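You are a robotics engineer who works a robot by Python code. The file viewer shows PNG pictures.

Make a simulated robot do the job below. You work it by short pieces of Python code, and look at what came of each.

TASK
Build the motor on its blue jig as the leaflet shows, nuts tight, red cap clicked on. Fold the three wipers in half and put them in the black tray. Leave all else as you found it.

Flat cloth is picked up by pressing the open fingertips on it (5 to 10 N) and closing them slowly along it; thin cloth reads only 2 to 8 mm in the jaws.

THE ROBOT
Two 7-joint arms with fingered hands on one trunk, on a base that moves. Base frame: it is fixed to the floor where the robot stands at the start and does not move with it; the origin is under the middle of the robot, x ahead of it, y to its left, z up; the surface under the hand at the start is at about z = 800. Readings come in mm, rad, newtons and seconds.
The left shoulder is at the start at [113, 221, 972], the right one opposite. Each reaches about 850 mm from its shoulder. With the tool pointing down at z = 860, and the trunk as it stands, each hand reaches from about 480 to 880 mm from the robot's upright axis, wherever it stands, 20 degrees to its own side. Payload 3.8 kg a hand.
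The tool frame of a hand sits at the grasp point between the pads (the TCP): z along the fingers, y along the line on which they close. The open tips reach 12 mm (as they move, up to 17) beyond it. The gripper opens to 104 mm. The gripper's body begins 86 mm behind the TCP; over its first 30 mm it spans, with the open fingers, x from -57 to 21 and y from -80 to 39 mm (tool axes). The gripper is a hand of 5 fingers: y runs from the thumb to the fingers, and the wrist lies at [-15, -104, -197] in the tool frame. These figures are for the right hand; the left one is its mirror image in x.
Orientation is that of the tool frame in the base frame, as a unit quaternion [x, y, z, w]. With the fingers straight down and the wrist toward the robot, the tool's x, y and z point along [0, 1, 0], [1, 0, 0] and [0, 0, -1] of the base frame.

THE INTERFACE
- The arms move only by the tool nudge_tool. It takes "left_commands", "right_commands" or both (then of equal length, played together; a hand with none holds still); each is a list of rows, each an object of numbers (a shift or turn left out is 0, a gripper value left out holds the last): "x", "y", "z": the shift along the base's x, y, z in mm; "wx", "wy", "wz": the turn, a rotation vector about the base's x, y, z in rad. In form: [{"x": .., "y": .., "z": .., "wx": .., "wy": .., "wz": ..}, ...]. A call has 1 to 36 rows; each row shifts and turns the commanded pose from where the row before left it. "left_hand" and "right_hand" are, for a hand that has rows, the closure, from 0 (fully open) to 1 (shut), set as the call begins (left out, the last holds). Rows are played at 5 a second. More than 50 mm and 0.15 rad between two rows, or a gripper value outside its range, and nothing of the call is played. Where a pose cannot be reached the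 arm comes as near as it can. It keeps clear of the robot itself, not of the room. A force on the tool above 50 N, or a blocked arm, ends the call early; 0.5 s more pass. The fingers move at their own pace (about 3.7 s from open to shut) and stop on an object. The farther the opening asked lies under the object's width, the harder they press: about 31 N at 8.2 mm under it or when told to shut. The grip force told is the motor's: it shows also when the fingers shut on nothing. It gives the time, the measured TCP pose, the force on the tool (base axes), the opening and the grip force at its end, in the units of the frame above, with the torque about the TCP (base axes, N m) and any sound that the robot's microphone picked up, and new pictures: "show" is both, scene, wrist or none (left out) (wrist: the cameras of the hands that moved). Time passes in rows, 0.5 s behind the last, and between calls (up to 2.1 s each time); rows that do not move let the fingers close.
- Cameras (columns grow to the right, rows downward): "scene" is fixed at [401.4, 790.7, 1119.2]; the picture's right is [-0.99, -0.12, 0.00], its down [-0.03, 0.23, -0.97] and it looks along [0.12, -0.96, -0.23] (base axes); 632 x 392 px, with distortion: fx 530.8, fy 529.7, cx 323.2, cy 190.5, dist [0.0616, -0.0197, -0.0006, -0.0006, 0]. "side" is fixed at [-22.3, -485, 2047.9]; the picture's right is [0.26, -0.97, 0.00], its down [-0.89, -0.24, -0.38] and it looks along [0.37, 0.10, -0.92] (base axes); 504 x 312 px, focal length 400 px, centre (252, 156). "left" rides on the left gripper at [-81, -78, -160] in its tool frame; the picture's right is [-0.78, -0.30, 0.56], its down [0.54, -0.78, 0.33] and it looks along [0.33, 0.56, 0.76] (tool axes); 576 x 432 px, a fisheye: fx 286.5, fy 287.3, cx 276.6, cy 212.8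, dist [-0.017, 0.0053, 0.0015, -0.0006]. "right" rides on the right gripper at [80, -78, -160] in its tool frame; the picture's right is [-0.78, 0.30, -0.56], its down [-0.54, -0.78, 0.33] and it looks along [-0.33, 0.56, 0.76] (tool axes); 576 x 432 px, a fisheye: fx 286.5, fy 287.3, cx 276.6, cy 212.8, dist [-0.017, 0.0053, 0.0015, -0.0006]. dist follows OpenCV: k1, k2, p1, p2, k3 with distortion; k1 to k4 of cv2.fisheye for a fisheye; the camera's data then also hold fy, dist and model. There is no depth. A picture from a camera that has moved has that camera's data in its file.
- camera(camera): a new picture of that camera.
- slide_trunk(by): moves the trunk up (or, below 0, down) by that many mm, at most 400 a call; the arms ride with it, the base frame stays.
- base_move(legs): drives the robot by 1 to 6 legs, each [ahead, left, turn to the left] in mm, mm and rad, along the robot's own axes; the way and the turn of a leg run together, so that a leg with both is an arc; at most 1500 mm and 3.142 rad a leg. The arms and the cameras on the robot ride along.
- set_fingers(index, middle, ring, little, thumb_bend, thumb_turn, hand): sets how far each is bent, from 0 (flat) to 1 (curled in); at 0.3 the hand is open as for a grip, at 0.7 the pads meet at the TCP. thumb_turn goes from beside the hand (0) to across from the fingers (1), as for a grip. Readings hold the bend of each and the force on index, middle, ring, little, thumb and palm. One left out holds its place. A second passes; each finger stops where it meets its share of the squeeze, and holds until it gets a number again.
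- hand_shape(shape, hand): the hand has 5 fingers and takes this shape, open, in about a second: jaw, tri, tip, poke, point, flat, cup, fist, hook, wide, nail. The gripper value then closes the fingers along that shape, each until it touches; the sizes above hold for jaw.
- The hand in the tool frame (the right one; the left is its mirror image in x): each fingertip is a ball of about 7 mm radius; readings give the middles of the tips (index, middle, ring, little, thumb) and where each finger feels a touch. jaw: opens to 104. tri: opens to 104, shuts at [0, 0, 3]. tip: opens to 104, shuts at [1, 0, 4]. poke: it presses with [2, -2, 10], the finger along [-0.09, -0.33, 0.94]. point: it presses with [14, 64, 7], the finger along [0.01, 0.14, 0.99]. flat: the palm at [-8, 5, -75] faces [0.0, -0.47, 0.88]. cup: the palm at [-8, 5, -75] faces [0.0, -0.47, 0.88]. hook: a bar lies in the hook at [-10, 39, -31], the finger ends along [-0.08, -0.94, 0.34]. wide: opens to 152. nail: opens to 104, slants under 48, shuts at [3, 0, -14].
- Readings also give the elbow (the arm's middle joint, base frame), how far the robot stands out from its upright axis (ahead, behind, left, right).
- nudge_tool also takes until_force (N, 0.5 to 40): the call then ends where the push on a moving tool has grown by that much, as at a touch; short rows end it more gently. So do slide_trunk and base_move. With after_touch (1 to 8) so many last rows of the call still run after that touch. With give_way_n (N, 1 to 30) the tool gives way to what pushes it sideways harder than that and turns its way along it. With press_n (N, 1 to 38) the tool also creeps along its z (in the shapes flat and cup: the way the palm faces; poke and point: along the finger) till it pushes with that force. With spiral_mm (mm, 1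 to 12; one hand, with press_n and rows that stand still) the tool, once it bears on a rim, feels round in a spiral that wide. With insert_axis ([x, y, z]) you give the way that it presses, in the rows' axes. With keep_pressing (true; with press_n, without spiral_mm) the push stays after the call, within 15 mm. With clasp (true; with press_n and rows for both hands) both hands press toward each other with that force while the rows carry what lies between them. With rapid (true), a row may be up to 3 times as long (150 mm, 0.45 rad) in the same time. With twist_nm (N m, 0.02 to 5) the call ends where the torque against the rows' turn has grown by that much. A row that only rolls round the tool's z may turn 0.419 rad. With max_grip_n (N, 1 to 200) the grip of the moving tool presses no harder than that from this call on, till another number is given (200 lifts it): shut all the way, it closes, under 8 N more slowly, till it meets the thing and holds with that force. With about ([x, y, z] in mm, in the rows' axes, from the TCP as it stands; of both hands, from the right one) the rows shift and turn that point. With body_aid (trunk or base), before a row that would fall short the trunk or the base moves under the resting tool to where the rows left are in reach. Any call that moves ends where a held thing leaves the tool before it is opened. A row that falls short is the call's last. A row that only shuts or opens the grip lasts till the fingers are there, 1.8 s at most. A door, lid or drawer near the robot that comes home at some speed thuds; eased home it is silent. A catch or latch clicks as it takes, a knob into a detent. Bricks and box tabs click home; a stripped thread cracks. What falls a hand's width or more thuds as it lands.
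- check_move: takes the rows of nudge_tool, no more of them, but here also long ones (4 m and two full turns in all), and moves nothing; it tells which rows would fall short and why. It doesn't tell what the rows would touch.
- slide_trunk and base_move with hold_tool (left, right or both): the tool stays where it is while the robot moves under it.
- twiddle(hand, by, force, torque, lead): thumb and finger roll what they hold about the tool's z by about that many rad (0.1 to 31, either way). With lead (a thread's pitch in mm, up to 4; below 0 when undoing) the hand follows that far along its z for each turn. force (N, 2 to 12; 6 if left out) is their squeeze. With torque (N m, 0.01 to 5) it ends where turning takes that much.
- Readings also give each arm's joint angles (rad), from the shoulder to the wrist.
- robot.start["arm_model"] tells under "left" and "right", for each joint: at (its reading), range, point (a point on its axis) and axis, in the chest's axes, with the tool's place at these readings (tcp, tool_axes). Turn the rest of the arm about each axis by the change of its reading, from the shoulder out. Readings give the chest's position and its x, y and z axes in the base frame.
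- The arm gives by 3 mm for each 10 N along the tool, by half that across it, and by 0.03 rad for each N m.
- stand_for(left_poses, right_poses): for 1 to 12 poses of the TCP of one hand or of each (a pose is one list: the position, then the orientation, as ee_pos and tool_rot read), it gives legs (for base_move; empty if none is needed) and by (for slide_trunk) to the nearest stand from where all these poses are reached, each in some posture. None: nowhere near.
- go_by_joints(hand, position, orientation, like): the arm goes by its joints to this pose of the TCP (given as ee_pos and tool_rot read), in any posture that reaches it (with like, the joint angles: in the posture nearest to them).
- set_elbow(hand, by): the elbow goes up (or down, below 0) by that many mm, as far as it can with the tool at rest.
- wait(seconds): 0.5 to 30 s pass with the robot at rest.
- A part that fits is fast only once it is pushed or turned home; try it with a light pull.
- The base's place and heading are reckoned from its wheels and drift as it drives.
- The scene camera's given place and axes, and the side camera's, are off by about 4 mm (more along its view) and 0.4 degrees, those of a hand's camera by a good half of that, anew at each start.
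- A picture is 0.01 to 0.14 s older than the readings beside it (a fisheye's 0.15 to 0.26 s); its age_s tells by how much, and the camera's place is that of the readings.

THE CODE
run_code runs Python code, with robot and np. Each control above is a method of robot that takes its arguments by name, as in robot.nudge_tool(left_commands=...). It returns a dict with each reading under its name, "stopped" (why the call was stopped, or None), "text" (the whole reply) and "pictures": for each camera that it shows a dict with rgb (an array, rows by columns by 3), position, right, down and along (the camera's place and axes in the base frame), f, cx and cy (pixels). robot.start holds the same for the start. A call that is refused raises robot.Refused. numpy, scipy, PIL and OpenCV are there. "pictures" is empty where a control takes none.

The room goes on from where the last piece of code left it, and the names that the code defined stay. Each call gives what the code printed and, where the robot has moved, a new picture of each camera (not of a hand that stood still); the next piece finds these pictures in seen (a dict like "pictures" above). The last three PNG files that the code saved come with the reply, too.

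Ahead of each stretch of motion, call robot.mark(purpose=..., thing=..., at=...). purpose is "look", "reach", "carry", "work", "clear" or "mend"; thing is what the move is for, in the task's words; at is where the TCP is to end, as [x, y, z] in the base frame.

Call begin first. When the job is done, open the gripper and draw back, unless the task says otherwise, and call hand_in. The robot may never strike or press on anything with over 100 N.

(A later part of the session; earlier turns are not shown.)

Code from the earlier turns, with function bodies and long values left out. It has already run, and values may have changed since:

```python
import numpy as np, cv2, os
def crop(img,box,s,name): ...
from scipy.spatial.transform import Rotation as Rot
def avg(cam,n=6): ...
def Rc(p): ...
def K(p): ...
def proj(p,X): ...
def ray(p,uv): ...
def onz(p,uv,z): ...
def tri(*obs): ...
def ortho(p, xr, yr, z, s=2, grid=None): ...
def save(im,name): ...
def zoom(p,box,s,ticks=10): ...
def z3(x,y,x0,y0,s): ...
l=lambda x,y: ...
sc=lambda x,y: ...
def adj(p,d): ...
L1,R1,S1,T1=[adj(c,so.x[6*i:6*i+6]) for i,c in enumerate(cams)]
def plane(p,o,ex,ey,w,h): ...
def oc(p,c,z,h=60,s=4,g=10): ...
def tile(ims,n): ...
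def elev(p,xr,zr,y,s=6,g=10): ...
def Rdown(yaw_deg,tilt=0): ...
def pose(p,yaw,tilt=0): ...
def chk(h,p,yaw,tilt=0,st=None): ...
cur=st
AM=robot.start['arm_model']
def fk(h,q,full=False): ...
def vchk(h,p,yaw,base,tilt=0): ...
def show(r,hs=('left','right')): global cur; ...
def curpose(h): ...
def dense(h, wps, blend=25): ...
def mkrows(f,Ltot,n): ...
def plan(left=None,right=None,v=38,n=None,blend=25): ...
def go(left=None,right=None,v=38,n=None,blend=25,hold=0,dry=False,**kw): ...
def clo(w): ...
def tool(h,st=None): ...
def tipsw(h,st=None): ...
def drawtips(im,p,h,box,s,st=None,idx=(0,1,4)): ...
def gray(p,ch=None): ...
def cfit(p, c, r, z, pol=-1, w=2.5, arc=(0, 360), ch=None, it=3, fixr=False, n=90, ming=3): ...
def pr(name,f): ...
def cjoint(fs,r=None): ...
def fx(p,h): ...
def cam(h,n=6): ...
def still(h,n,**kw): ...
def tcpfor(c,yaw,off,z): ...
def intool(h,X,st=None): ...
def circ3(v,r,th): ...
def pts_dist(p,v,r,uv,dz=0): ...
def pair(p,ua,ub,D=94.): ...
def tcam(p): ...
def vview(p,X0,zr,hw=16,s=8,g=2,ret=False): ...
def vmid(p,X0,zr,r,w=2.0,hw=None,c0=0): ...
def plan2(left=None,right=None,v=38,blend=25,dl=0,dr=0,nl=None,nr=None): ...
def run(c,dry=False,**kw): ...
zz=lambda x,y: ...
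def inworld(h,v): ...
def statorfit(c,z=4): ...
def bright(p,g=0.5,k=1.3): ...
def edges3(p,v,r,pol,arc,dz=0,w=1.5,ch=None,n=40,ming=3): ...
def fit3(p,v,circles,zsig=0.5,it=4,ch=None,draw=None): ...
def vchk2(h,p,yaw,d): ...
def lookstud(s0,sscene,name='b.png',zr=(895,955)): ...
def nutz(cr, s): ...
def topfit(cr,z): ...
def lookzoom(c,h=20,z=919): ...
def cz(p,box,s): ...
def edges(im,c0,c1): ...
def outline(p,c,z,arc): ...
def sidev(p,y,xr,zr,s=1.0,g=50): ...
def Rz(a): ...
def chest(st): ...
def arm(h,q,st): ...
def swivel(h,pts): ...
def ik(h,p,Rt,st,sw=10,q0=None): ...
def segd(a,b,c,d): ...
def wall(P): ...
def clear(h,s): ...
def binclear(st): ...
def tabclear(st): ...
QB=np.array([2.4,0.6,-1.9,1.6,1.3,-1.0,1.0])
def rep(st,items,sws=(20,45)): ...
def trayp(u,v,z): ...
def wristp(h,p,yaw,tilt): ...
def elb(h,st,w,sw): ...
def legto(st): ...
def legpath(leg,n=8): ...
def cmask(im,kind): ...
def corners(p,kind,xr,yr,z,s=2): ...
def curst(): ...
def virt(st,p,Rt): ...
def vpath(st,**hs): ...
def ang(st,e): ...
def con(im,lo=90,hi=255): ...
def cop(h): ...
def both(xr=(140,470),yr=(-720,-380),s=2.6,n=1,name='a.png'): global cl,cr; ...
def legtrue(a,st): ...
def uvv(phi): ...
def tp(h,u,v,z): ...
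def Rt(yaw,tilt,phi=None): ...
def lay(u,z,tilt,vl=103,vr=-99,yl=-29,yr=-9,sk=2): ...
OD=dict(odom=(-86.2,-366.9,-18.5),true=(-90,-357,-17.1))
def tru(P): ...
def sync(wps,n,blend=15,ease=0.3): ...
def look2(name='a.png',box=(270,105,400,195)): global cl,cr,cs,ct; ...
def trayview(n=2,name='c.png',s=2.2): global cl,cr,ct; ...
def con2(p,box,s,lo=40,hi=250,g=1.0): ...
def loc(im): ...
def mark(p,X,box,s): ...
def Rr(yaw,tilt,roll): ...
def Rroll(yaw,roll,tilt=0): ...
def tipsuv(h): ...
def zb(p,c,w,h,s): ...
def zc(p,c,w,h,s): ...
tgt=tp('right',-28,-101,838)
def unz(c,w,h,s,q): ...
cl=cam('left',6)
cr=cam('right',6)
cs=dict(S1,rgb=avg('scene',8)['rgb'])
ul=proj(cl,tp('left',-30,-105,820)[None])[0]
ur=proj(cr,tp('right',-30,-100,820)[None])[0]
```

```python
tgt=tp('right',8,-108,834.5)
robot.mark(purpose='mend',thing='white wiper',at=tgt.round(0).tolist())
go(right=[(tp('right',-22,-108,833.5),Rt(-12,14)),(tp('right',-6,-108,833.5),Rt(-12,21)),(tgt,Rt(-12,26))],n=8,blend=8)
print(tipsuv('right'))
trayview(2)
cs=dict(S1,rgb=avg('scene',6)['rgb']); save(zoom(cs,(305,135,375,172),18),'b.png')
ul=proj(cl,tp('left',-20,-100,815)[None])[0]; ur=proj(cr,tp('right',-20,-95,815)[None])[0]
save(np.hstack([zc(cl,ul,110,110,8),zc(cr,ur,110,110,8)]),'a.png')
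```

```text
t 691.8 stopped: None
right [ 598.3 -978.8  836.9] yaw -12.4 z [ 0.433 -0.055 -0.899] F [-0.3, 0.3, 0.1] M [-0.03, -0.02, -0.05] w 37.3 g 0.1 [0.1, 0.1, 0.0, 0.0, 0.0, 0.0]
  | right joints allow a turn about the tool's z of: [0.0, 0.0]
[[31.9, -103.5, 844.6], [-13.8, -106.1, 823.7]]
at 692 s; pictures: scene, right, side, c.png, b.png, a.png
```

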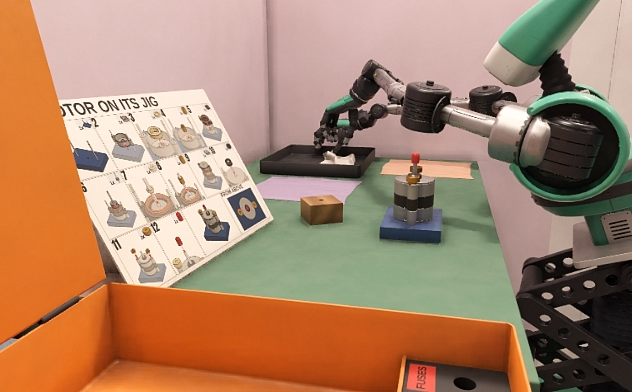

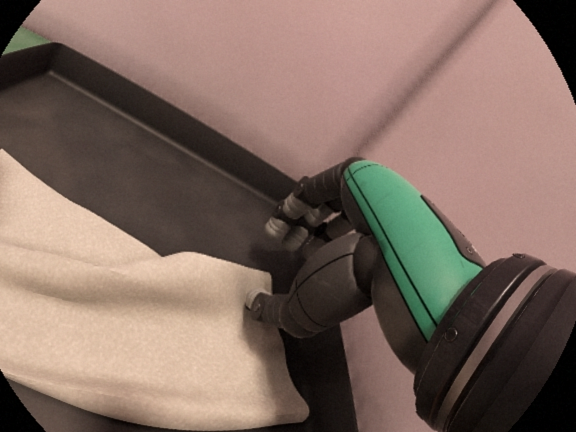

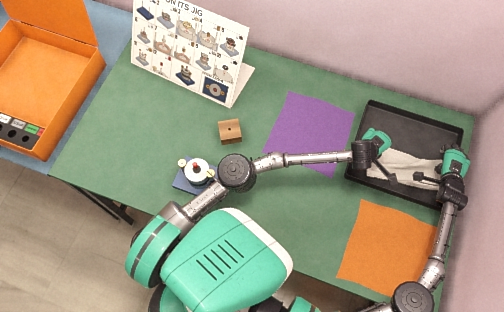

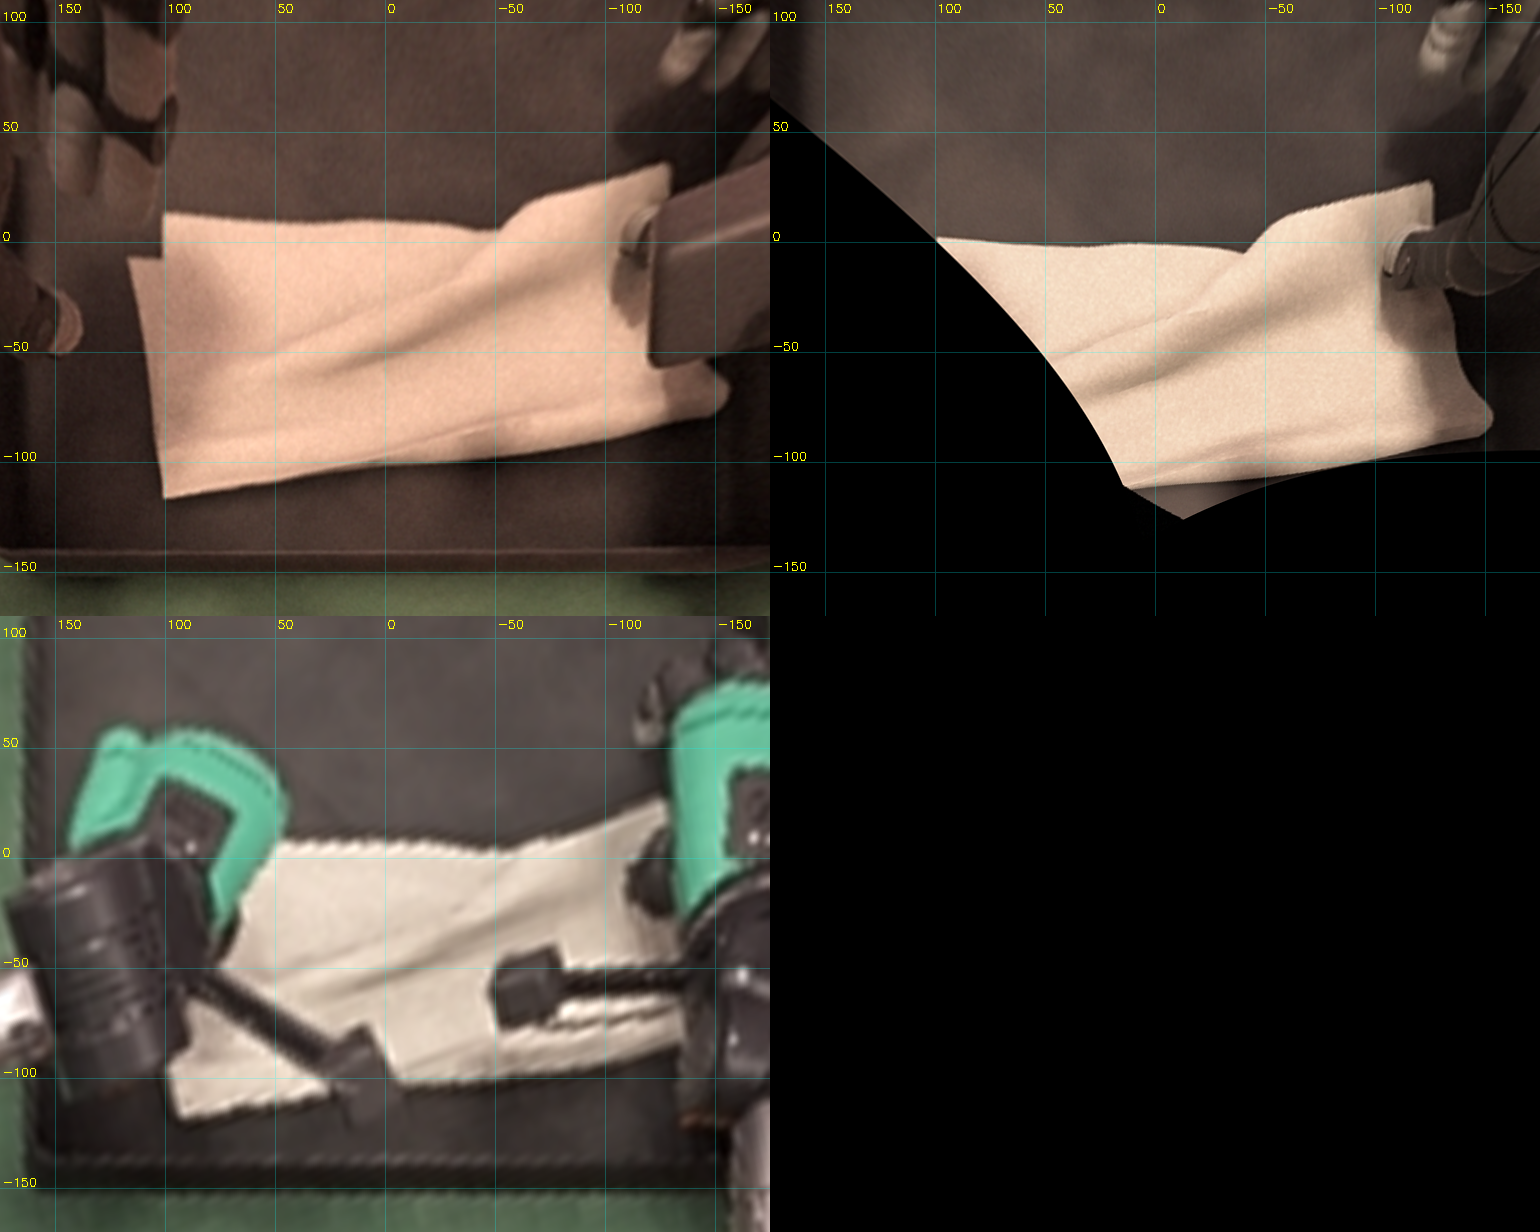

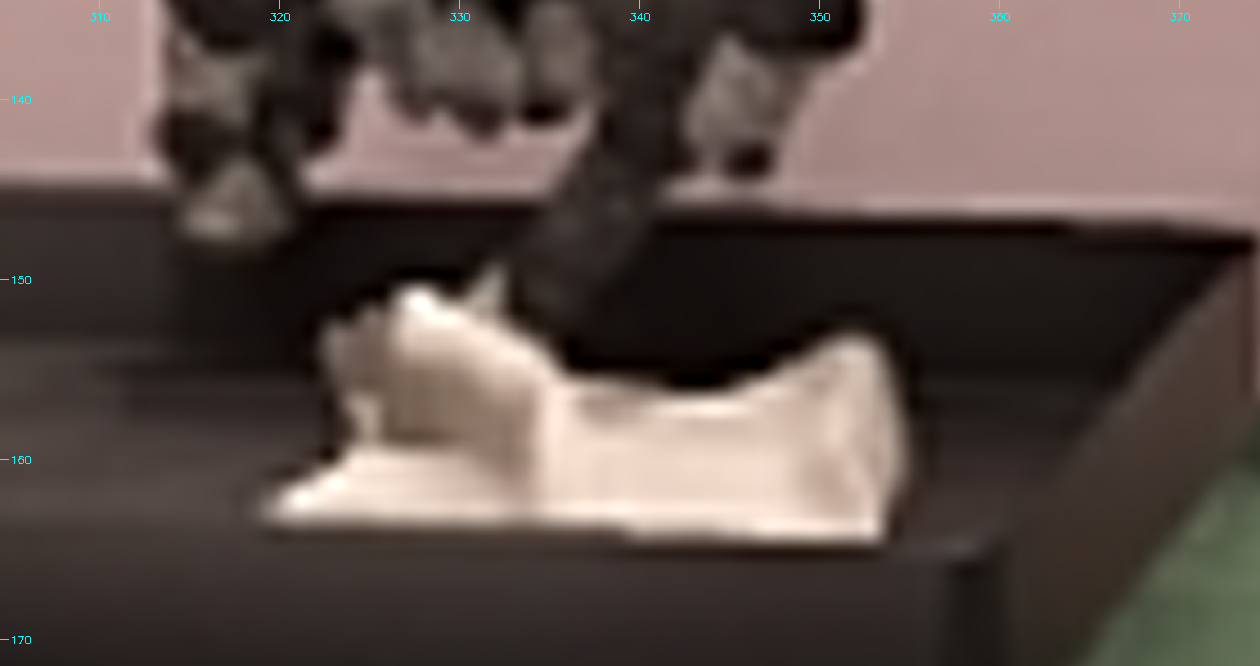

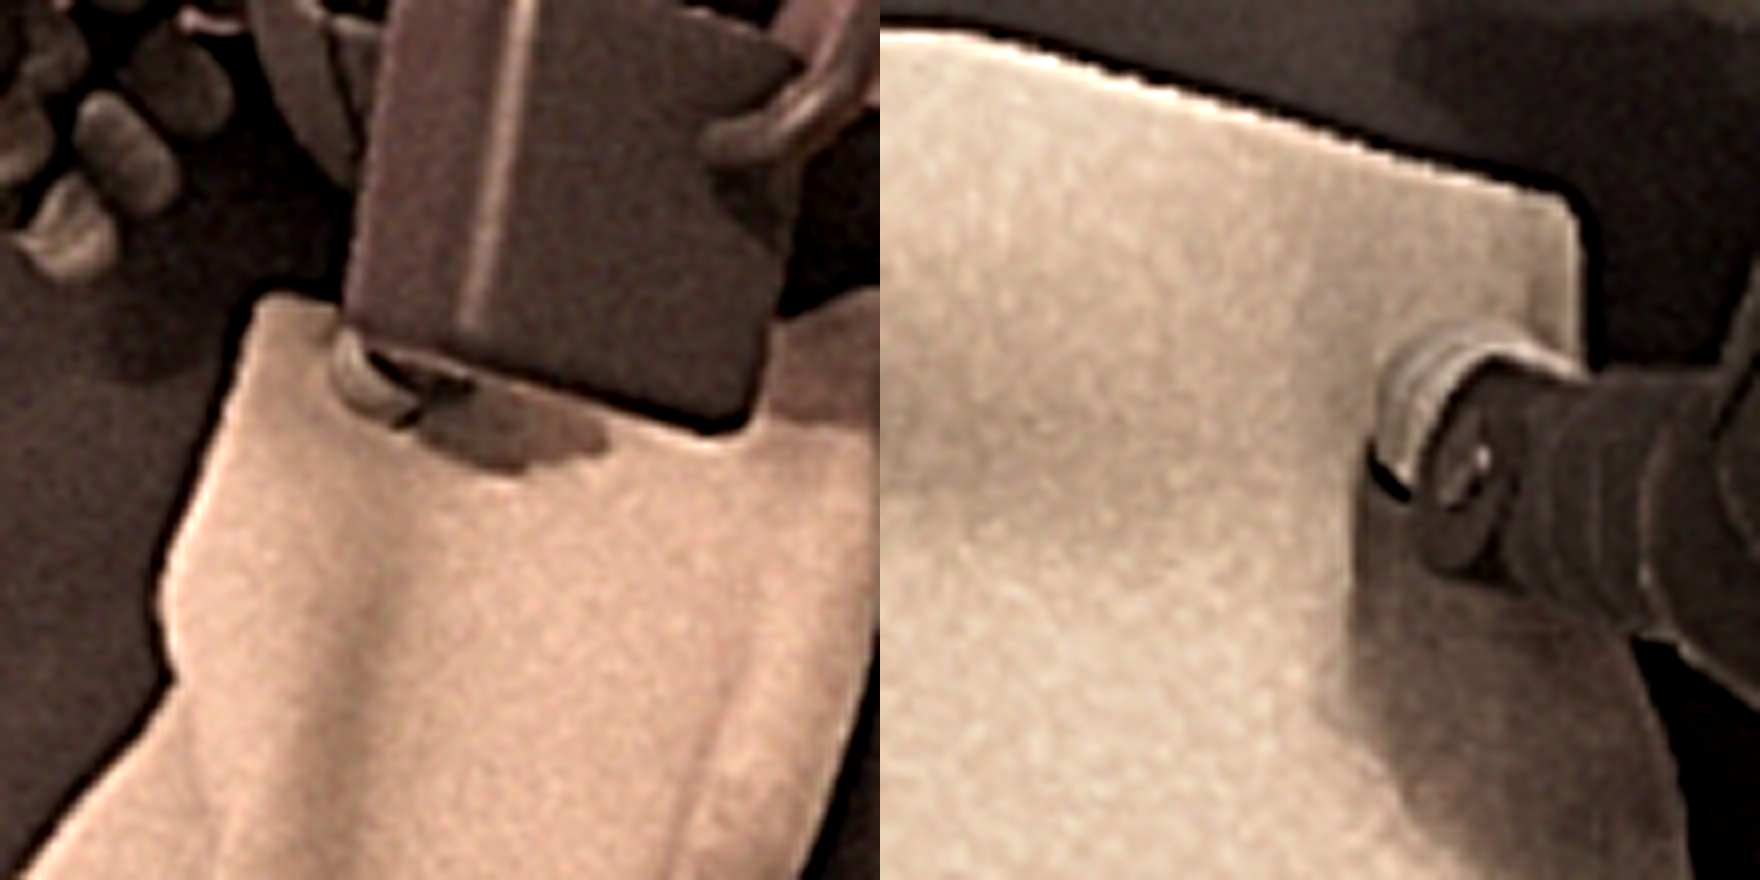

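```python
print(OD, curst(), QB, cur['left_joint angles'], cur['right_joint angles'], cur['left_elbow'], cur['right_elbow'], cur['chest position'])
print(AM['left']['range'],AM['right']['range'])
print([k for k in cur])
```

```text
{'odom': (-86.2, -366.9, -18.5), 'true': (-90, -357, -17.1)} (-86.3, -366.9, np.float64(-18.50653678272559)) [ 2.4  0.6 -1.9  1.6  1.3 -1.   1. ] [2.149, -0.201, -1.457, 0.787, 1.121, -1.248, 0.777] [-1.018, 2.346, 1.21, 0.932, 1.904, -0.363, -0.066] [326.0, -362.0, 1028.9] [105.0, -862.1, 998.9] [-11.5, -391.4, 983.9]
[[-1.15192, 2.96706], [-0.40143, 2.56563], [-2.56563, 2.56563], [0.03491, 2.51327], [-2.86234, 2.86234], [-2.00713, 2.00713], [-3.00197, 3.00197]] [[-1.15192, 2.96706], [-0.40143, 2.56563], [-2.56563, 2.56563], [0.03491, 2.51327], [-2.86234, 2.86234], [-2.00713, 2.00713], [-3.00197, 3.00197]]
['stopped', 'text', 'clock', 'left_ee_pos', 'left_tool_rot', 'left_force', 'left_moment', 'left_width', 'left_finger_force', 'left_shape', 'left_bend', 'left_finger forces', 'left_fingertips', 'left_joint angles', 'left_elbow', 'right_ee_pos', 'right_tool_rot', 'right_force', 'right_moment', 'right_width', 'right_finger_force', 'right_shape', 'right_bend', 'right_finger forces', 'right_fingertips', 'right_joint angles', 'right_elbow', "right joints allow a turn about the tool's z of", 'trunk travel left (down, up)', 'robot x, y, heading', 'stands out', 'chest position', 'chest axes', 'pictures']
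at 692 s; pictures: none, as the robot has not moved
```

```python
def Rg(h,yaw,tilt,out,phi=-7):
    a,b=uvv(phi); s=1 if h=='left' else -1
    return Rot.from_rotvec(-np.radians(tilt)*np.r_[b,0])*Rot.from_rotvec(-np.radians(out*s)*np.r_[a,0])*Rdown(yaw)
print(Rg('left',-7,0,6).as_matrix()[:,2],Rg('right',-7,0,6).as_matrix()[:,2])
def rep2(st,items,sws=(20,40,60,80)):
    print('stand',st,'bin',int(binclear(st)),'table',int(tabclear(st)))
    for nm,h,p,Rq in items:
        for sw in sws:
            s=ik(h,np.array(p,float),Rq,st,sw)
            print('  ',nm,h,'sw',int(s['sw']),'err %.0f d %.0f'%(s['err'],s['d']),s['pts'][3].round(),clear(h,s),s['q'].round(2))
for h in('left','right'):
    P_,O_,pts,ax=arm(h,np.array(cur[h+'_joint angles']),curst()); print(h,swivel(h,pts),pts.round())
gl,gr=(622.5,-431,814),(600,-617,814)
for st in [(-75,-330,-3),(-78,-345,-5),(-78,-360,-3),(-78,-370,-5),(-78,-370,-8)]:
    rep2(st,[('pinch','left',gl,Rg('left',-11,1,5)),('pinch','right',gr,Rg('right',-7,1,5))],(20,50,80))
```

```text
[-0.01273882 -0.10374932 -0.9945219 ] [ 0.01273882  0.10374932 -0.9945219 ]
left 0.8108812963739749 [[  66. -258.  971.]
 [  88. -193.  971.]
 [ 162. -236.  988.]
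 [ 321. -361. 1030.]
 [ 374. -454. 1053.]
 [ 427. -666. 1095.]
 [ 459. -685. 1054.]]
right 15.097934994756708 [[ -29. -547.  971.]
 [ -51. -613.  971.]
 [ -13. -691.  981.]
 [ 101. -862. 1000.]
 [ 197. -913.  995.]
 [ 414. -961.  970.]
 [ 462. -970.  945.]]
stand (-75, -330, -3) bin 27 table 49
   pinch left sw 20 err 0 d 545 [ 332. -112. 1039.] {'up-mot': 79, 'elb-mot': 40, 'fore-mot': 43} [ 2.21  0.16 -1.86  1.21  1.37 -0.98  1.07]
   pinch left sw 50 err 0 d 545 [ 306. -149. 1103.] {'up-mot': 113, 'elb-mot': 76, 'fore-mot': 77} [ 2.48  0.   -2.3   1.21  1.83 -0.7   1.06]
   pinch left sw 65 err 0 d 545 [ 288. -179. 1124.] {'up-mot': 129, 'elb-mot': 93, 'fore-mot': 92} [ 2.59 -0.12 -2.52  1.21  2.13 -0.57  0.96]
   pinch right sw 19 err 0 d 472 [ 197. -779. 1056.] {'elbow-wall': 156, 'wrist-wall': 346, 'hand-wall': 367} [-0.67  2.24  0.98  1.61  1.44 -0.85  0.9 ]
   pinch right sw 47 err 0 d 472 [ 199. -727. 1135.] {'elbow-wall': 208, 'wrist-wall': 346, 'hand-wall': 367} [-0.35  2.52  0.44  1.61  1.8  -0.53  0.87]
   pinch right sw 47 err 1 d 472 [ 199. -727. 1135.] {'elbow-wall': 208, 'wrist-wall': 346, 'hand-wall': 367} [-0.35  2.52  0.44  1.62  1.8  -0.53  0.87]
stand (-78, -345, -5) bin 17 table 51
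   pinch left sw 19 err 0 d 532 [ 334. -111. 1043.] {'up-mot': 82, 'elb-mot': 43, 'fore-mot': 47} [ 2.23  0.26 -1.88  1.29  1.36 -0.97  1.09]
   pinch left sw 49 err 0 d 532 [ 308. -151. 1111.] {'up-mot': 117, 'elb-mot': 82, 'fore-mot': 83} [ 2.52  0.09 -2.34  1.29  1.8  -0.68  1.08]
   pinch left sw 62 err 0 d 532 [ 293. -178. 1131.] {'up-mot': 131, 'elb-mot': 98, 'fore-mot': 97} [ 2.61 -0.02 -2.52  1.29  2.05 -0.56  1.01]
   pinch right sw 20 err 0 d 480 [ 200. -786. 1055.] {'elbow-wall': 149, 'wrist-wall': 346, 'hand-wall': 367} [-0.73  2.33  1.04  1.57  1.43 -0.87  0.92]
   pinch right sw 41 err 0 d 480 [ 200. -749. 1118.] {'elbow-wall': 186, 'wrist-wall': 346, 'hand-wall': 367} [-0.46  2.52  0.61  1.57  1.7  -0.62  0.93]
   pinch right sw 41 err 1 d 479 [ 199. -749. 1118.] {'elbow-wall': 186, 'wrist-wall': 345, 'hand-wall': 366} [-0.46  2.52  0.61  1.58  1.7  -0.61  0.93]
stand (-78, -360, -3) bin 1 table 49
   pinch left sw 19 err 0 d 533 [ 326. -116. 1042.] {'up-mot': 79, 'elb-mot': 39, 'fore-mot': 43} [ 2.23  0.24 -1.87  1.28  1.38 -0.96  1.05]
   pinch left sw 50 err 0 d 533 [ 301. -157. 1110.] {'up-mot': 117, 'elb-mot': 81, 'fore-mot': 82} [ 2.51  0.08 -2.33  1.28  1.82 -0.67  1.04]
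   pinch left sw 63 err 0 d 533 [ 286. -185. 1130.] {'up-mot': 133, 'elb-mot': 98, 'fore-mot': 97} [ 2.61 -0.03 -2.52  1.28  2.08 -0.55  0.96]
   pinch right sw 20 err 0 d 471 [ 207. -798. 1056.] {'elbow-wall': 138, 'wrist-wall': 346, 'hand-wall': 367} [-0.71  2.3   1.02  1.62  1.4  -0.88  0.97]
   pinch right sw 43 err 0 d 471 [ 206. -755. 1126.] {'elbow-wall': 181, 'wrist-wall': 346, 'hand-wall': 367} [-0.41  2.52  0.55  1.62  1.69 -0.6   0.99]
   pinch right sw 43 err 1 d 470 [ 205. -755. 1127.] {'elbow-wall': 181, 'wrist-wall': 346, 'hand-wall': 367} [-0.41  2.52  0.55  1.62  1.69 -0.6   0.99]
stand (-78, -370, -5) bin -3 table 48
   pinch left sw 20 err 0 d 521 [ 331. -113. 1045.] {'up-mot': 81, 'elb-mot': 43, 'fore-mot': 47} [ 2.24  0.34 -1.89  1.35  1.36 -0.96  1.08]
   pinch left sw 49 err 0 d 521 [ 305. -157. 1118.] {'up-mot': 120, 'elb-mot': 87, 'fore-mot': 87} [ 2.54  0.15 -2.36  1.35  1.79 -0.65  1.07]
   pinch left sw 60 err 0 d 521 [ 292. -181. 1136.] {'up-mot': 133, 'elb-mot': 102, 'fore-mot': 100} [ 2.63  0.06 -2.52  1.35  2.   -0.55  1.01]
   pinch right sw 19 err 0 d 478 [ 209. -803. 1055.] {'elbow-wall': 134, 'wrist-wall': 346, 'hand-wall': 367} [-0.75  2.37  1.07  1.59  1.39 -0.89  0.99]
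   pinch right sw 37 err 0 d 477 [ 207. -773. 1109.] {'elbow-wall': 163, 'wrist-wall': 346, 'hand-wall': 367} [-0.51  2.52  0.71  1.59  1.61 -0.68  1.01]
   pinch right sw 38 err 1 d 477 [ 206. -773. 1110.] {'elbow-wall': 163, 'wrist-wall': 345, 'hand-wall': 366} [-0.51  2.52  0.7   1.59  1.61 -0.67  1.01]
stand (-78, -370, -8) bin 3 table 48
   pinch left sw 20 err 0 d 508 [ 338. -109. 1049.] {'up-mot': 83, 'elb-mot': 48, 'fore-mot': 52} [ 2.27  0.43 -1.92  1.43  1.34 -0.97  1.11]
   pinch left sw 50 err 0 d 508 [ 311. -155. 1125.] {'up-mot': 122, 'elb-mot': 93, 'fore-mot': 92} [ 2.58  0.23 -2.4   1.43  1.75 -0.64  1.12]
   pinch left sw 58 err 0 d 508 [ 302. -173. 1140.] {'up-mot': 131, 'elb-mot': 105, 'fore-mot': 102} [ 2.64  0.15 -2.52  1.43  1.89 -0.56  1.08]
   pinch right sw 19 err 0 d 490 [ 207. -799. 1053.] {'elbow-wall': 137, 'wrist-wall': 346, 'hand-wall': 367} [-0.8   2.46  1.12  1.53  1.41 -0.89  0.97]
   pinch right sw 29 err 1 d 489 [ 204. -786. 1082.] {'elbow-wall': 150, 'wrist-wall': 346, 'hand-wall': 367} [-0.67  2.52  0.93  1.53  1.52 -0.78  0.99]
   pinch right sw 30 err 2 d 487 [ 203. -786. 1084.] {'elbow-wall': 150, 'wrist-wall': 344, 'hand-wall': 366} [-0.65  2.52  0.91  1.54  1.52 -0.76  0.99]
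at 692 s; pictures: none, as the robot has not moved
```

```python
def ttp(u,v,z): a,b=uvv(-6); return np.r_[np.array([610,-839.])+u*a+v*b,z]
for st in [(-90,-357,-17.1),(-76,-355,-17),(-76,-355,-19),(-76,-365,-19),(-76,-365,-21),(-76,-380,-19)]:
    print(st,'bin',int(binclear(st)),'tab',int(tabclear(st)))
    for h,v,yaws in(('left',92,(-12,-22,-34)),('right',-82,(-7,-12))):
        for yaw in yaws:
            o=[]
            for (u,z,tl) in [(10,930,30),(-30,895,30),(-95,850,28)]:
                s=ik(h,ttp(u,v,z),Rg(h,yaw,tl,5,-6),st,5)
                o.append('e%.0f d%.0f j2 %.2f %s'%(s['err'],s['d'],s['q'][1],list(clear(h,s).values())))
            print('  ',h,yaw,' | '.join(o))
```

```text
(-90, -357, -17.1) bin 39 tab 61
   left -12 e14 d614 j2 -0.35 [112, 91, 136] | e0 d603 j2 -0.33 [105, 82, 127] | e0 d566 j2 -0.22 [78, 51, 96]
   left -22 e7 d616 j2 -0.35 [113, 92, 137] | e0 d594 j2 -0.24 [87, 61, 106] | e0 d555 j2 -0.15 [63, 34, 79]
   left -34 e0 d618 j2 -0.35 [113, 93, 138] | e0 d587 j2 -0.17 [72, 44, 89] | e0 d546 j2 -0.08 [48, 17, 62]
   right -7 e0 d579 j2 2.33 [78, 45, 66] | e0 d541 j2 2.14 [48, 45, 66] | e0 d488 j2 1.91 [25, 46, 67]
   right -12 e0 d574 j2 2.32 [76, 54, 62] | e0 d535 j2 2.14 [48, 55, 63] | e0 d482 j2 1.91 [24, 55, 63]
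(-76, -355, -17) bin 46 tab 48
   left -12 e12 d612 j2 -0.35 [101, 86, 131] | e0 d598 j2 -0.32 [92, 74, 119] | e0 d561 j2 -0.23 [70, 49, 94]
   left -22 e3 d614 j2 -0.35 [102, 86, 131] | e0 d588 j2 -0.24 [76, 55, 100] | e0 d550 j2 -0.16 [56, 32, 77]
   left -34 e0 d612 j2 -0.30 [94, 76, 121] | e0 d581 j2 -0.16 [62, 39, 84] | e0 d541 j2 -0.09 [41, 16, 61]
   right -7 e0 d569 j2 2.27 [71, 45, 66] | e0 d531 j2 2.09 [45, 45, 66] | e0 d479 j2 1.86 [25, 46, 67]
   right -12 e0 d563 j2 2.26 [70, 54, 62] | e0 d525 j2 2.08 [45, 55, 63] | e0 d473 j2 1.86 [25, 55, 63]
(-76, -355, -19) bin 53 tab 48
   left -12 e3 d614 j2 -0.35 [108, 99, 144] | e0 d590 j2 -0.24 [83, 68, 113] | e0 d553 j2 -0.17 [66, 48, 93]
   left -22 e0 d610 j2 -0.29 [96, 84, 129] | e0 d580 j2 -0.16 [69, 51, 96] | e0 d542 j2 -0.10 [52, 32, 77]
   left -34 e0 d603 j2 -0.20 [82, 66, 111] | e0 d573 j2 -0.09 [56, 36, 81] | e0 d533 j2 -0.03 [38, 17, 62]
   right -7 e0 d575 j2 2.34 [75, 45, 66] | e0 d537 j2 2.15 [47, 45, 66] | e0 d484 j2 1.93 [25, 46, 67]
   right -12 e0 d569 j2 2.33 [73, 54, 62] | e0 d531 j2 2.15 [46, 55, 63] | e0 d478 j2 1.92 [25, 55, 63]
(-76, -365, -19) bin 44 tab 47
   left -12 e0 d610 j2 -0.31 [107, 98, 143] | e0 d581 j2 -0.19 [81, 66, 111] | e0 d544 j2 -0.13 [66, 48, 93]
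   left -22 e0 d602 j2 -0.22 [91, 77, 122] | e0 d572 j2 -0.12 [67, 50, 95] | e0 d533 j2 -0.06 [52, 33, 78]
   left -34 e0 d596 j2 -0.14 [78, 62, 107] | e0 d565 j2 -0.05 [55, 36, 81] | e0 d524 j2 0.01 [38, 18, 63]
   right -7 e0 d569 j2 2.33 [63, 45, 66] | e0 d531 j2 2.15 [36, 45, 66] | e0 d478 j2 1.92 [15, 46, 67]
   right -12 e0 d564 j2 2.32 [62, 54, 62] | e0 d525 j2 2.14 [36, 55, 63] | e0 d472 j2 1.92 [14, 55, 63]
(-76, -365, -21) bin 52 tab 47
   left -12 e0 d602 j2 -0.21 [97, 89, 134] | e0 d573 j2 -0.12 [76, 64, 109] | e0 d536 j2 -0.07 [63, 49, 94]
   left -22 e0 d593 j2 -0.13 [83, 72, 117] | e0 d563 j2 -0.05 [63, 49, 94] | e0 d525 j2 -0.00 [50, 34, 79]
   left -34 e0 d587 j2 -0.07 [71, 58, 103] | e0 d556 j2 0.02 [51, 36, 81] | e0 d516 j2 0.06 [37, 20, 65]
   right -7 e0 d575 j2 2.40 [68, 45, 66] | e0 d537 j2 2.21 [38, 45, 66] | e0 d484 j2 1.99 [15, 46, 67]
   right -12 e0 d570 j2 2.39 [66, 54, 62] | e0 d532 j2 2.21 [38, 55, 63] | e0 d478 j2 1.99 [15, 55, 63]
(-76, -380, -19) bin 30 tab 45
   left -12 e0 d598 j2 -0.21 [99, 89, 134] | e0 d569 j2 -0.12 [79, 64, 109] | e0 d531 j2 -0.07 [66, 49, 94]
   left -22 e0 d590 j2 -0.13 [86, 72, 117] | e0 d559 j2 -0.05 [66, 49, 94] | e0 d520 j2 -0.00 [53, 34, 79]
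   left -34 e0 d584 j2 -0.07 [75, 59, 104] | e0 d553 j2 0.01 [54, 36, 81] | e0 d511 j2 0.06 [40, 20, 65]
   right -7 e0 d561 j2 2.31 [46, 45, 66] | e0 d522 j2 2.14 [21, 45, 66] | e0 d468 j2 1.92 [0, 46, 67]
   right -12 e0 d556 j2 2.31 [45, 54, 62] | e0 d517 j2 2.14 [20, 55, 63] | e0 d462 j2 1.92 [0, 55, 63]
at 692 s; pictures: none, as the robot has not moved
```

```python
PS=(-78,-345,-6)
RL,RR=Rg('left',-11,1,5),Rg('right',-7,1,5)
pl,ql=virt(PS,(615,-428,990),RL); pr,qr=virt(PS,(590,-620,990),RR)
print(pl,pr)
robot.mark(purpose='reach',thing='purple wiper',at=pr.round(0).tolist())
p,R=curpose('right')
c=plan2(left=[(pl,ql)],right=[(p+[-4,2,35],None),(pr,qr)],nl=11,nr=13)
run(c,left_hand=clo(64),right_hand=clo(64))
print(cur['left_elbow'],cur['right_elbow'])
trayview(3)
```

```text
[ 572.2822834  -598.00035914  990.        ] [ 506.29770937 -780.03067527  990.        ]
t 694.9 stopped: None
left [ 571.8 -597.9  989.5] yaw -23.7 z [-0.013 -0.09  -0.996] F [-0.5, 0.0, 0.1] M [-0.01, -0.08, 0.03] w 62.5 g 0.0 [0.1, 0.1, 0.0, 0.1, 0.0, 0.1]
right [ 506.5 -780.   989.9] yaw -19.4 z [ 0.048  0.071 -0.996] F [-0.7, 0.3, -0.1] M [-0.03, -0.1, -0.03] w 62.4 g 0.1 [0.1, 0.1, 0.0, 0.1, 0.1, 0.0]
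  | left joints allow a turn about the tool's z of: [1.222, -0.873]
  | right joints allow a turn about the tool's z of: [0.524, -1.222]
[367.9, -241.0, 1061.1] [73.0, -828.1, 1130.1]
at 695 s; pictures: scene, right, left, side, c.png
```

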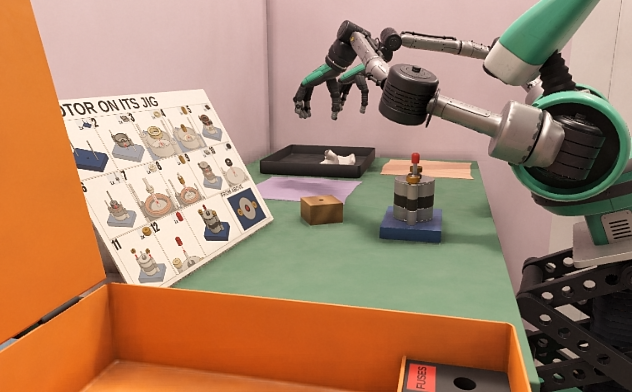

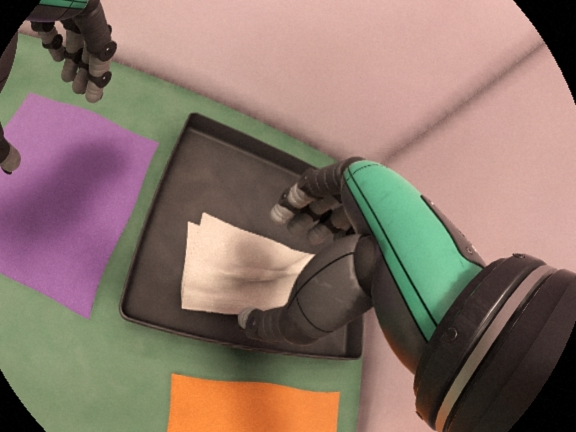

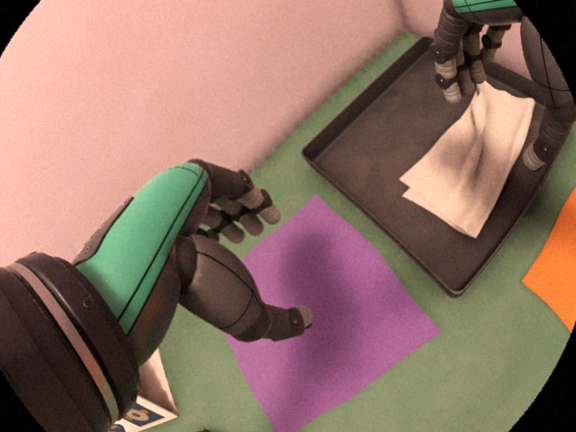

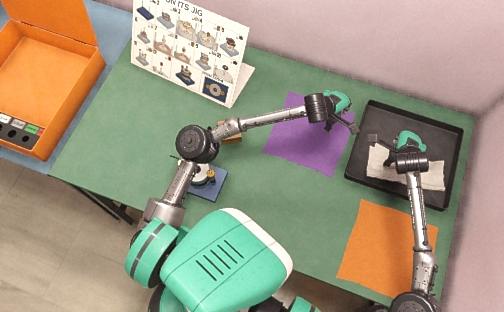

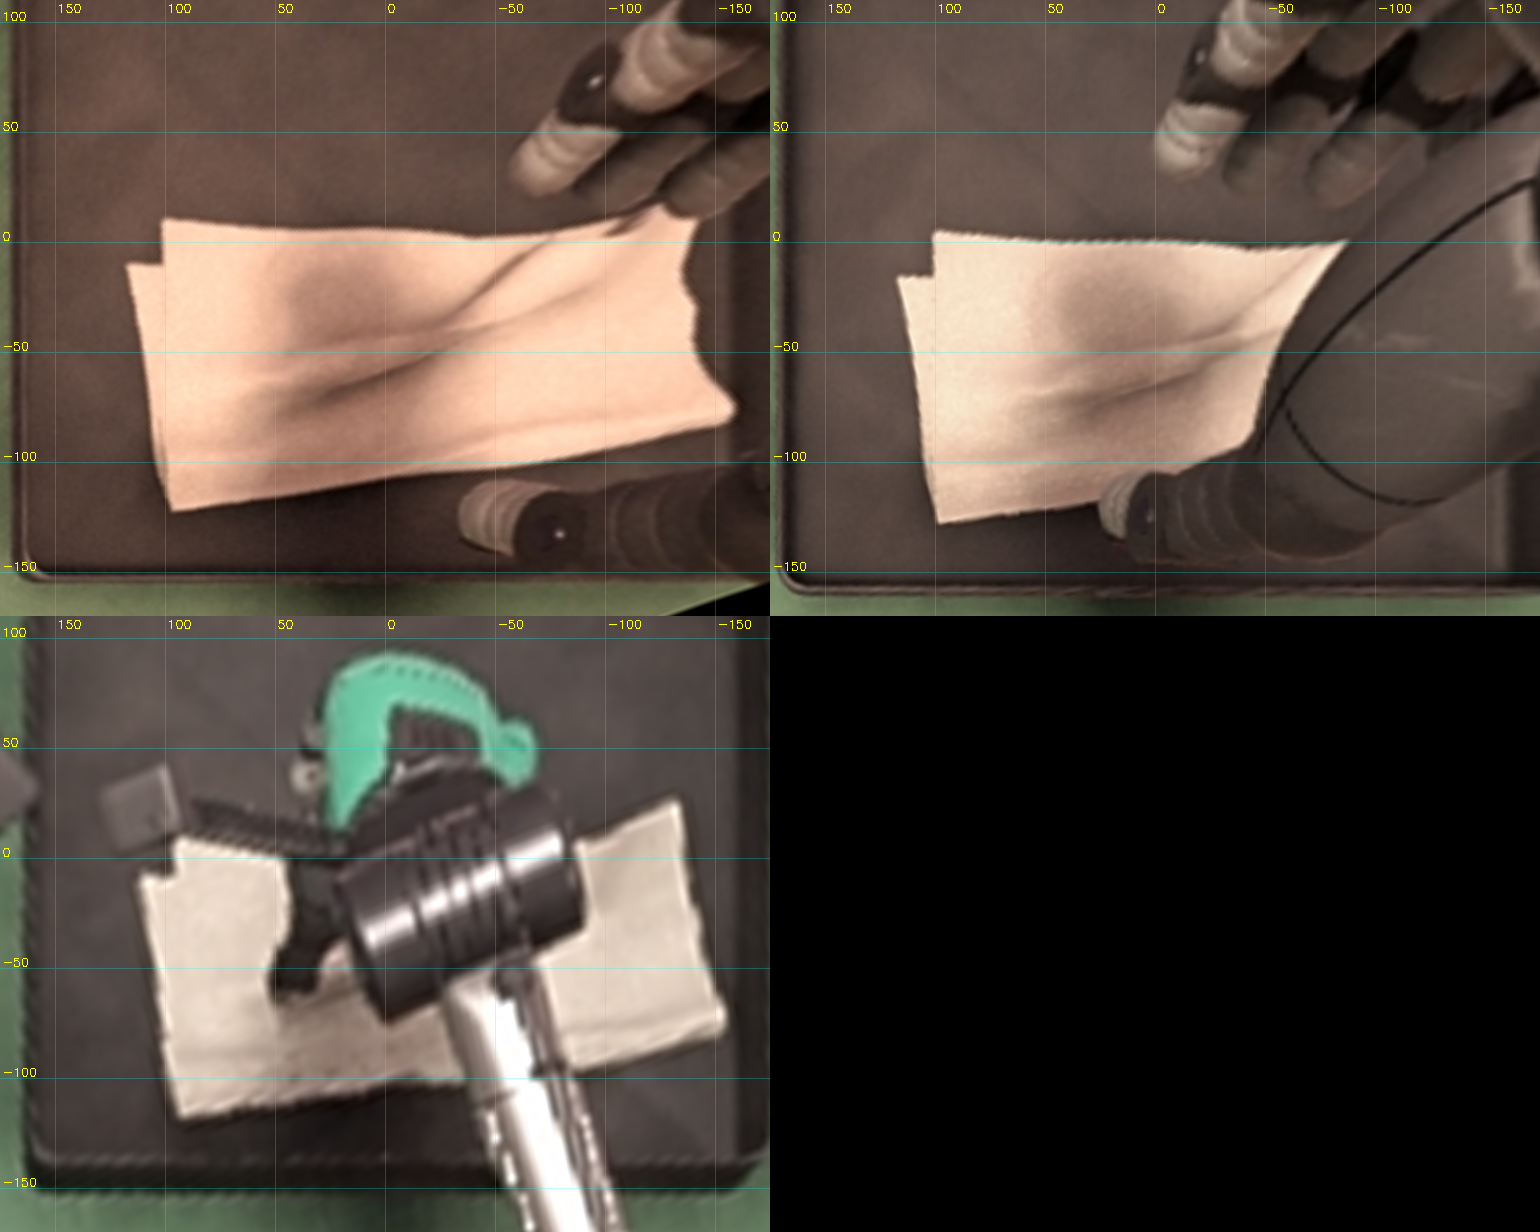

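```python
def sw(h):
    P_,O_,pts,ax=arm(h,np.array(cur[h+'_joint angles']),curst()); return round(swivel(h,pts),1)
print(sw('left'),sw('right'))
robot.mark(purpose='reach',thing='purple wiper',at=[615,-428,990])
show(robot.set_elbow(hand='left',by=110),['left'])
print(sw('left'),cur['left_elbow'],cur['left_joint angles'])
leg=legtrue(OD['true'],PS); print(leg)
```

```text
-3.4 22.7
t 696.6 stopped: None
left [ 571.9 -598.   990.3] yaw -23.5 z [-0.013 -0.09  -0.996] F [-0.2, 0.3, 0.0] M [-0.04, -0.04, 0.0] w 62.6 g 0.0 [0.1, 0.1, 0.0, 0.0, 0.0, 0.0]
50.9 [300.1, -251.9, 1170.0] [2.756, 0.108, -2.257, 1.129, 2.142, -0.962, 0.77]
[9.368972759277824, 14.181847842405194, 0.1937315469713706]
at 697 s; pictures: scene, side
```

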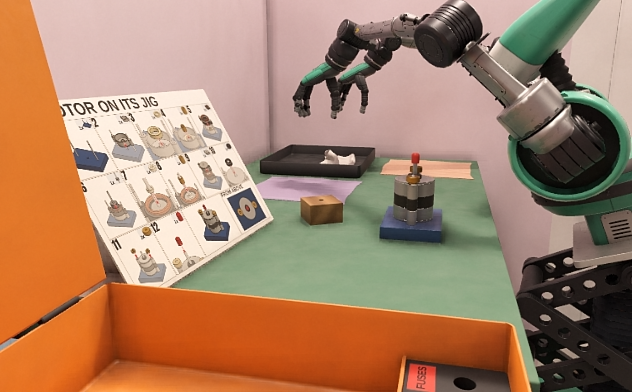

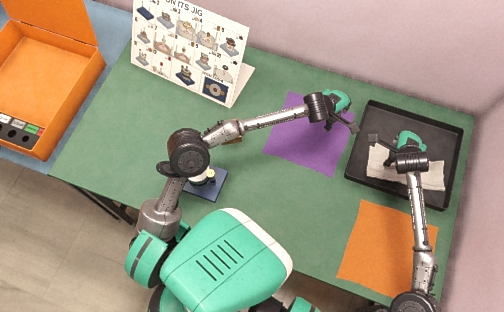

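```python
r=show(robot.base_move(legs=[leg]))
print(cur['robot x, y, heading'],curst(),cur['left_elbow'],cur['right_elbow'])
cl=cam('left',3); cr=cam('right',3); ct=dict(T1,rgb=avg('side',4)['rgb'])
xr,yr=(430,800),(-720,-330)
save(np.hstack([ortho(cl,xr,yr,802,2.2,25),ortho(cr,xr,yr,804,2.2,25)]),'a.png')
```

```text
t 698.1 stopped: None
left [ 617.6 -448.5  989.5] yaw -12.1 z [ 0.003 -0.09  -0.996] F [-0.1, 0.0, 0.0] M [0.0, -0.02, 0.01] w 62.6 g 0.0 [0.1, 0.0, 0.1, 0.1, 0.0, 0.1]
right [ 590.2 -639.8  989.3] yaw -7.8 z [ 0.032  0.079 -0.996] F [-0.5, 0.2, 0.1] M [-0.03, -0.08, -0.02] w 62.4 g 0.0 [0.1, 0.0, 0.0, 0.0, 0.0, 0.1]
[-70.1, -356.4, -0.121] (-70.1, -356.4, np.float64(-6.932789321082961)) [282.1, -165.0, 1169.3] [174.9, -775.1, 1128.9]
at 698 s; pictures: scene, right, left, side, a.png
```

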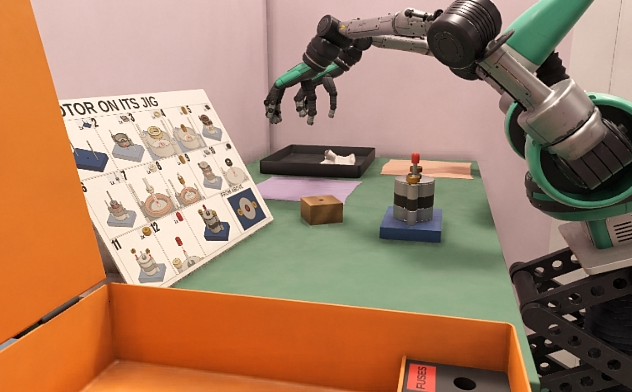

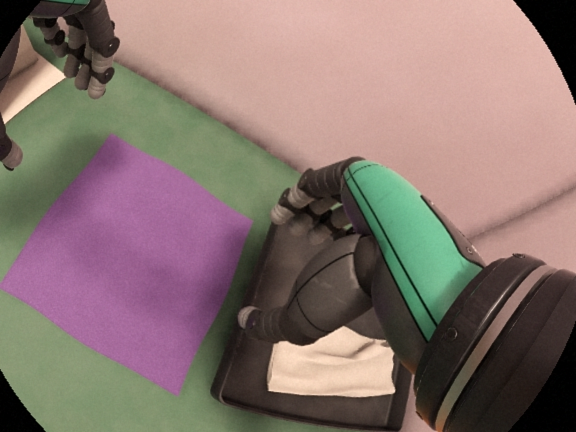

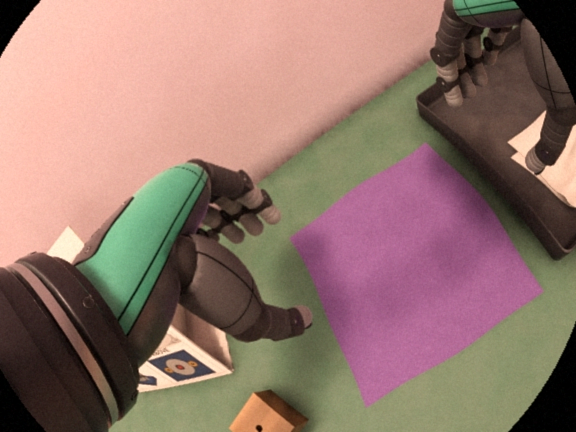

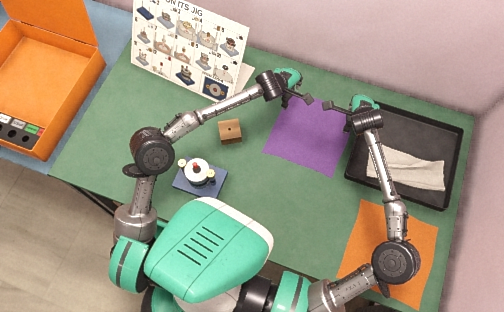

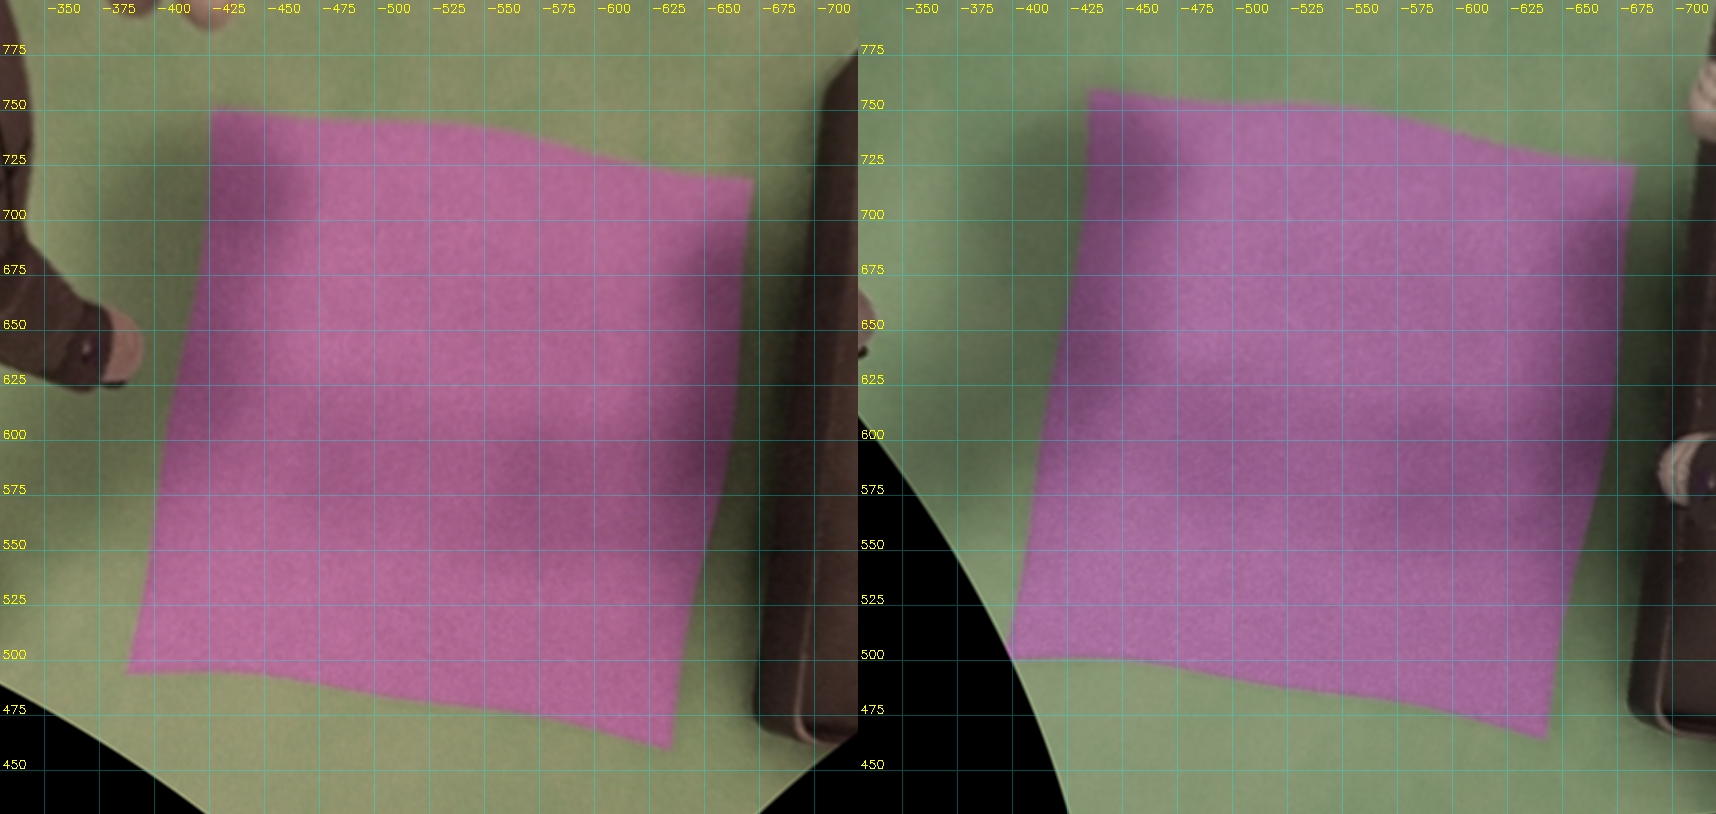

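```python
CL,PLp=corners(cl,'purple',xr,yr,802); CR,PRp=corners(cr,'purple',xr,yr,804); CT=np.array([(755,-412),(726,-661),(467,-626),(497,-379.)])
print(CL,CR)
def mid(C,PP,s):
    # point on the midline, s mm in from the left (s>0) or right (s<0) edge
    mL=(C[0]+C[3])/2; mR=(C[1]+C[2])/2; b=(mL-mR)/np.linalg.norm(mL-mR); a=np.array([b[1],-b[0]]); c0=(mL+mR)/2
    u=(PP-c0)@a; v=(PP-c0)@b; band=abs(u)<4; vl,vr=v[band].max(),v[band].min()
    vv=vl-s if s>0 else vr-s
    col=abs(v-vv)<3; um=(u[col].max()+u[col].min())/2
    return (c0+um*a+vv*b).round(1),round(np.degrees(np.arctan2(a[1],a[0])),1),round(vl-vr,1),round(u[col].max()-u[col].min(),1)
for C_,P_ in((CL,PLp),(CR,PRp)): print(mid(C_,P_,31),mid(C_,P_,-31))
def fitst(Co,Ct):
    a=Co-Co.mean(0); b=Ct-Ct.mean(0); th=np.arctan2((a[:,0]*b[:,1]-a[:,1]*b[:,0]).sum(),(a*b).sum()); s=curst(); R2=Rz(np.degrees(th)).as_matrix()[:2,:2]
    return (Ct.mean(0)+R2@(np.array(s[:2])-Co.mean(0))).round(1),round(s[2]+np.degrees(th),1)
print(fitst(CL,CT),fitst(CR,CT),fitst((CL+CR)/2,CT))
```

```text
[[ 748.8 -428.2]
 [ 716.2 -670.2]
 [ 460.8 -633.2]
 [ 495.8 -389.2]] [[ 757.8 -436.8]
 [ 723.2 -681.8]
 [ 465.2 -641.8]
 [ 499.8 -398.2]]
(array([ 620.7, -440.8]), np.float64(-7.9), np.float64(252.7), np.float64(254.0)) (array([ 592.4, -629.5]), np.float64(-7.9), np.float64(252.7), np.float64(256.2))
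(array([ 628.1, -449.5]), np.float64(-8.1), np.float64(253.9), np.float64(256.1)) (array([ 598.5, -639.2]), np.float64(-8.1), np.float64(253.9), np.float64(259.4))
(array([ -67.4, -358.3]), np.float64(-5.9)) (array([ -74.1, -350.8]), np.float64(-5.7)) (array([ -70.7, -354.6]), np.float64(-5.8))
at 698 s; pictures: none, as the robot has not moved
```

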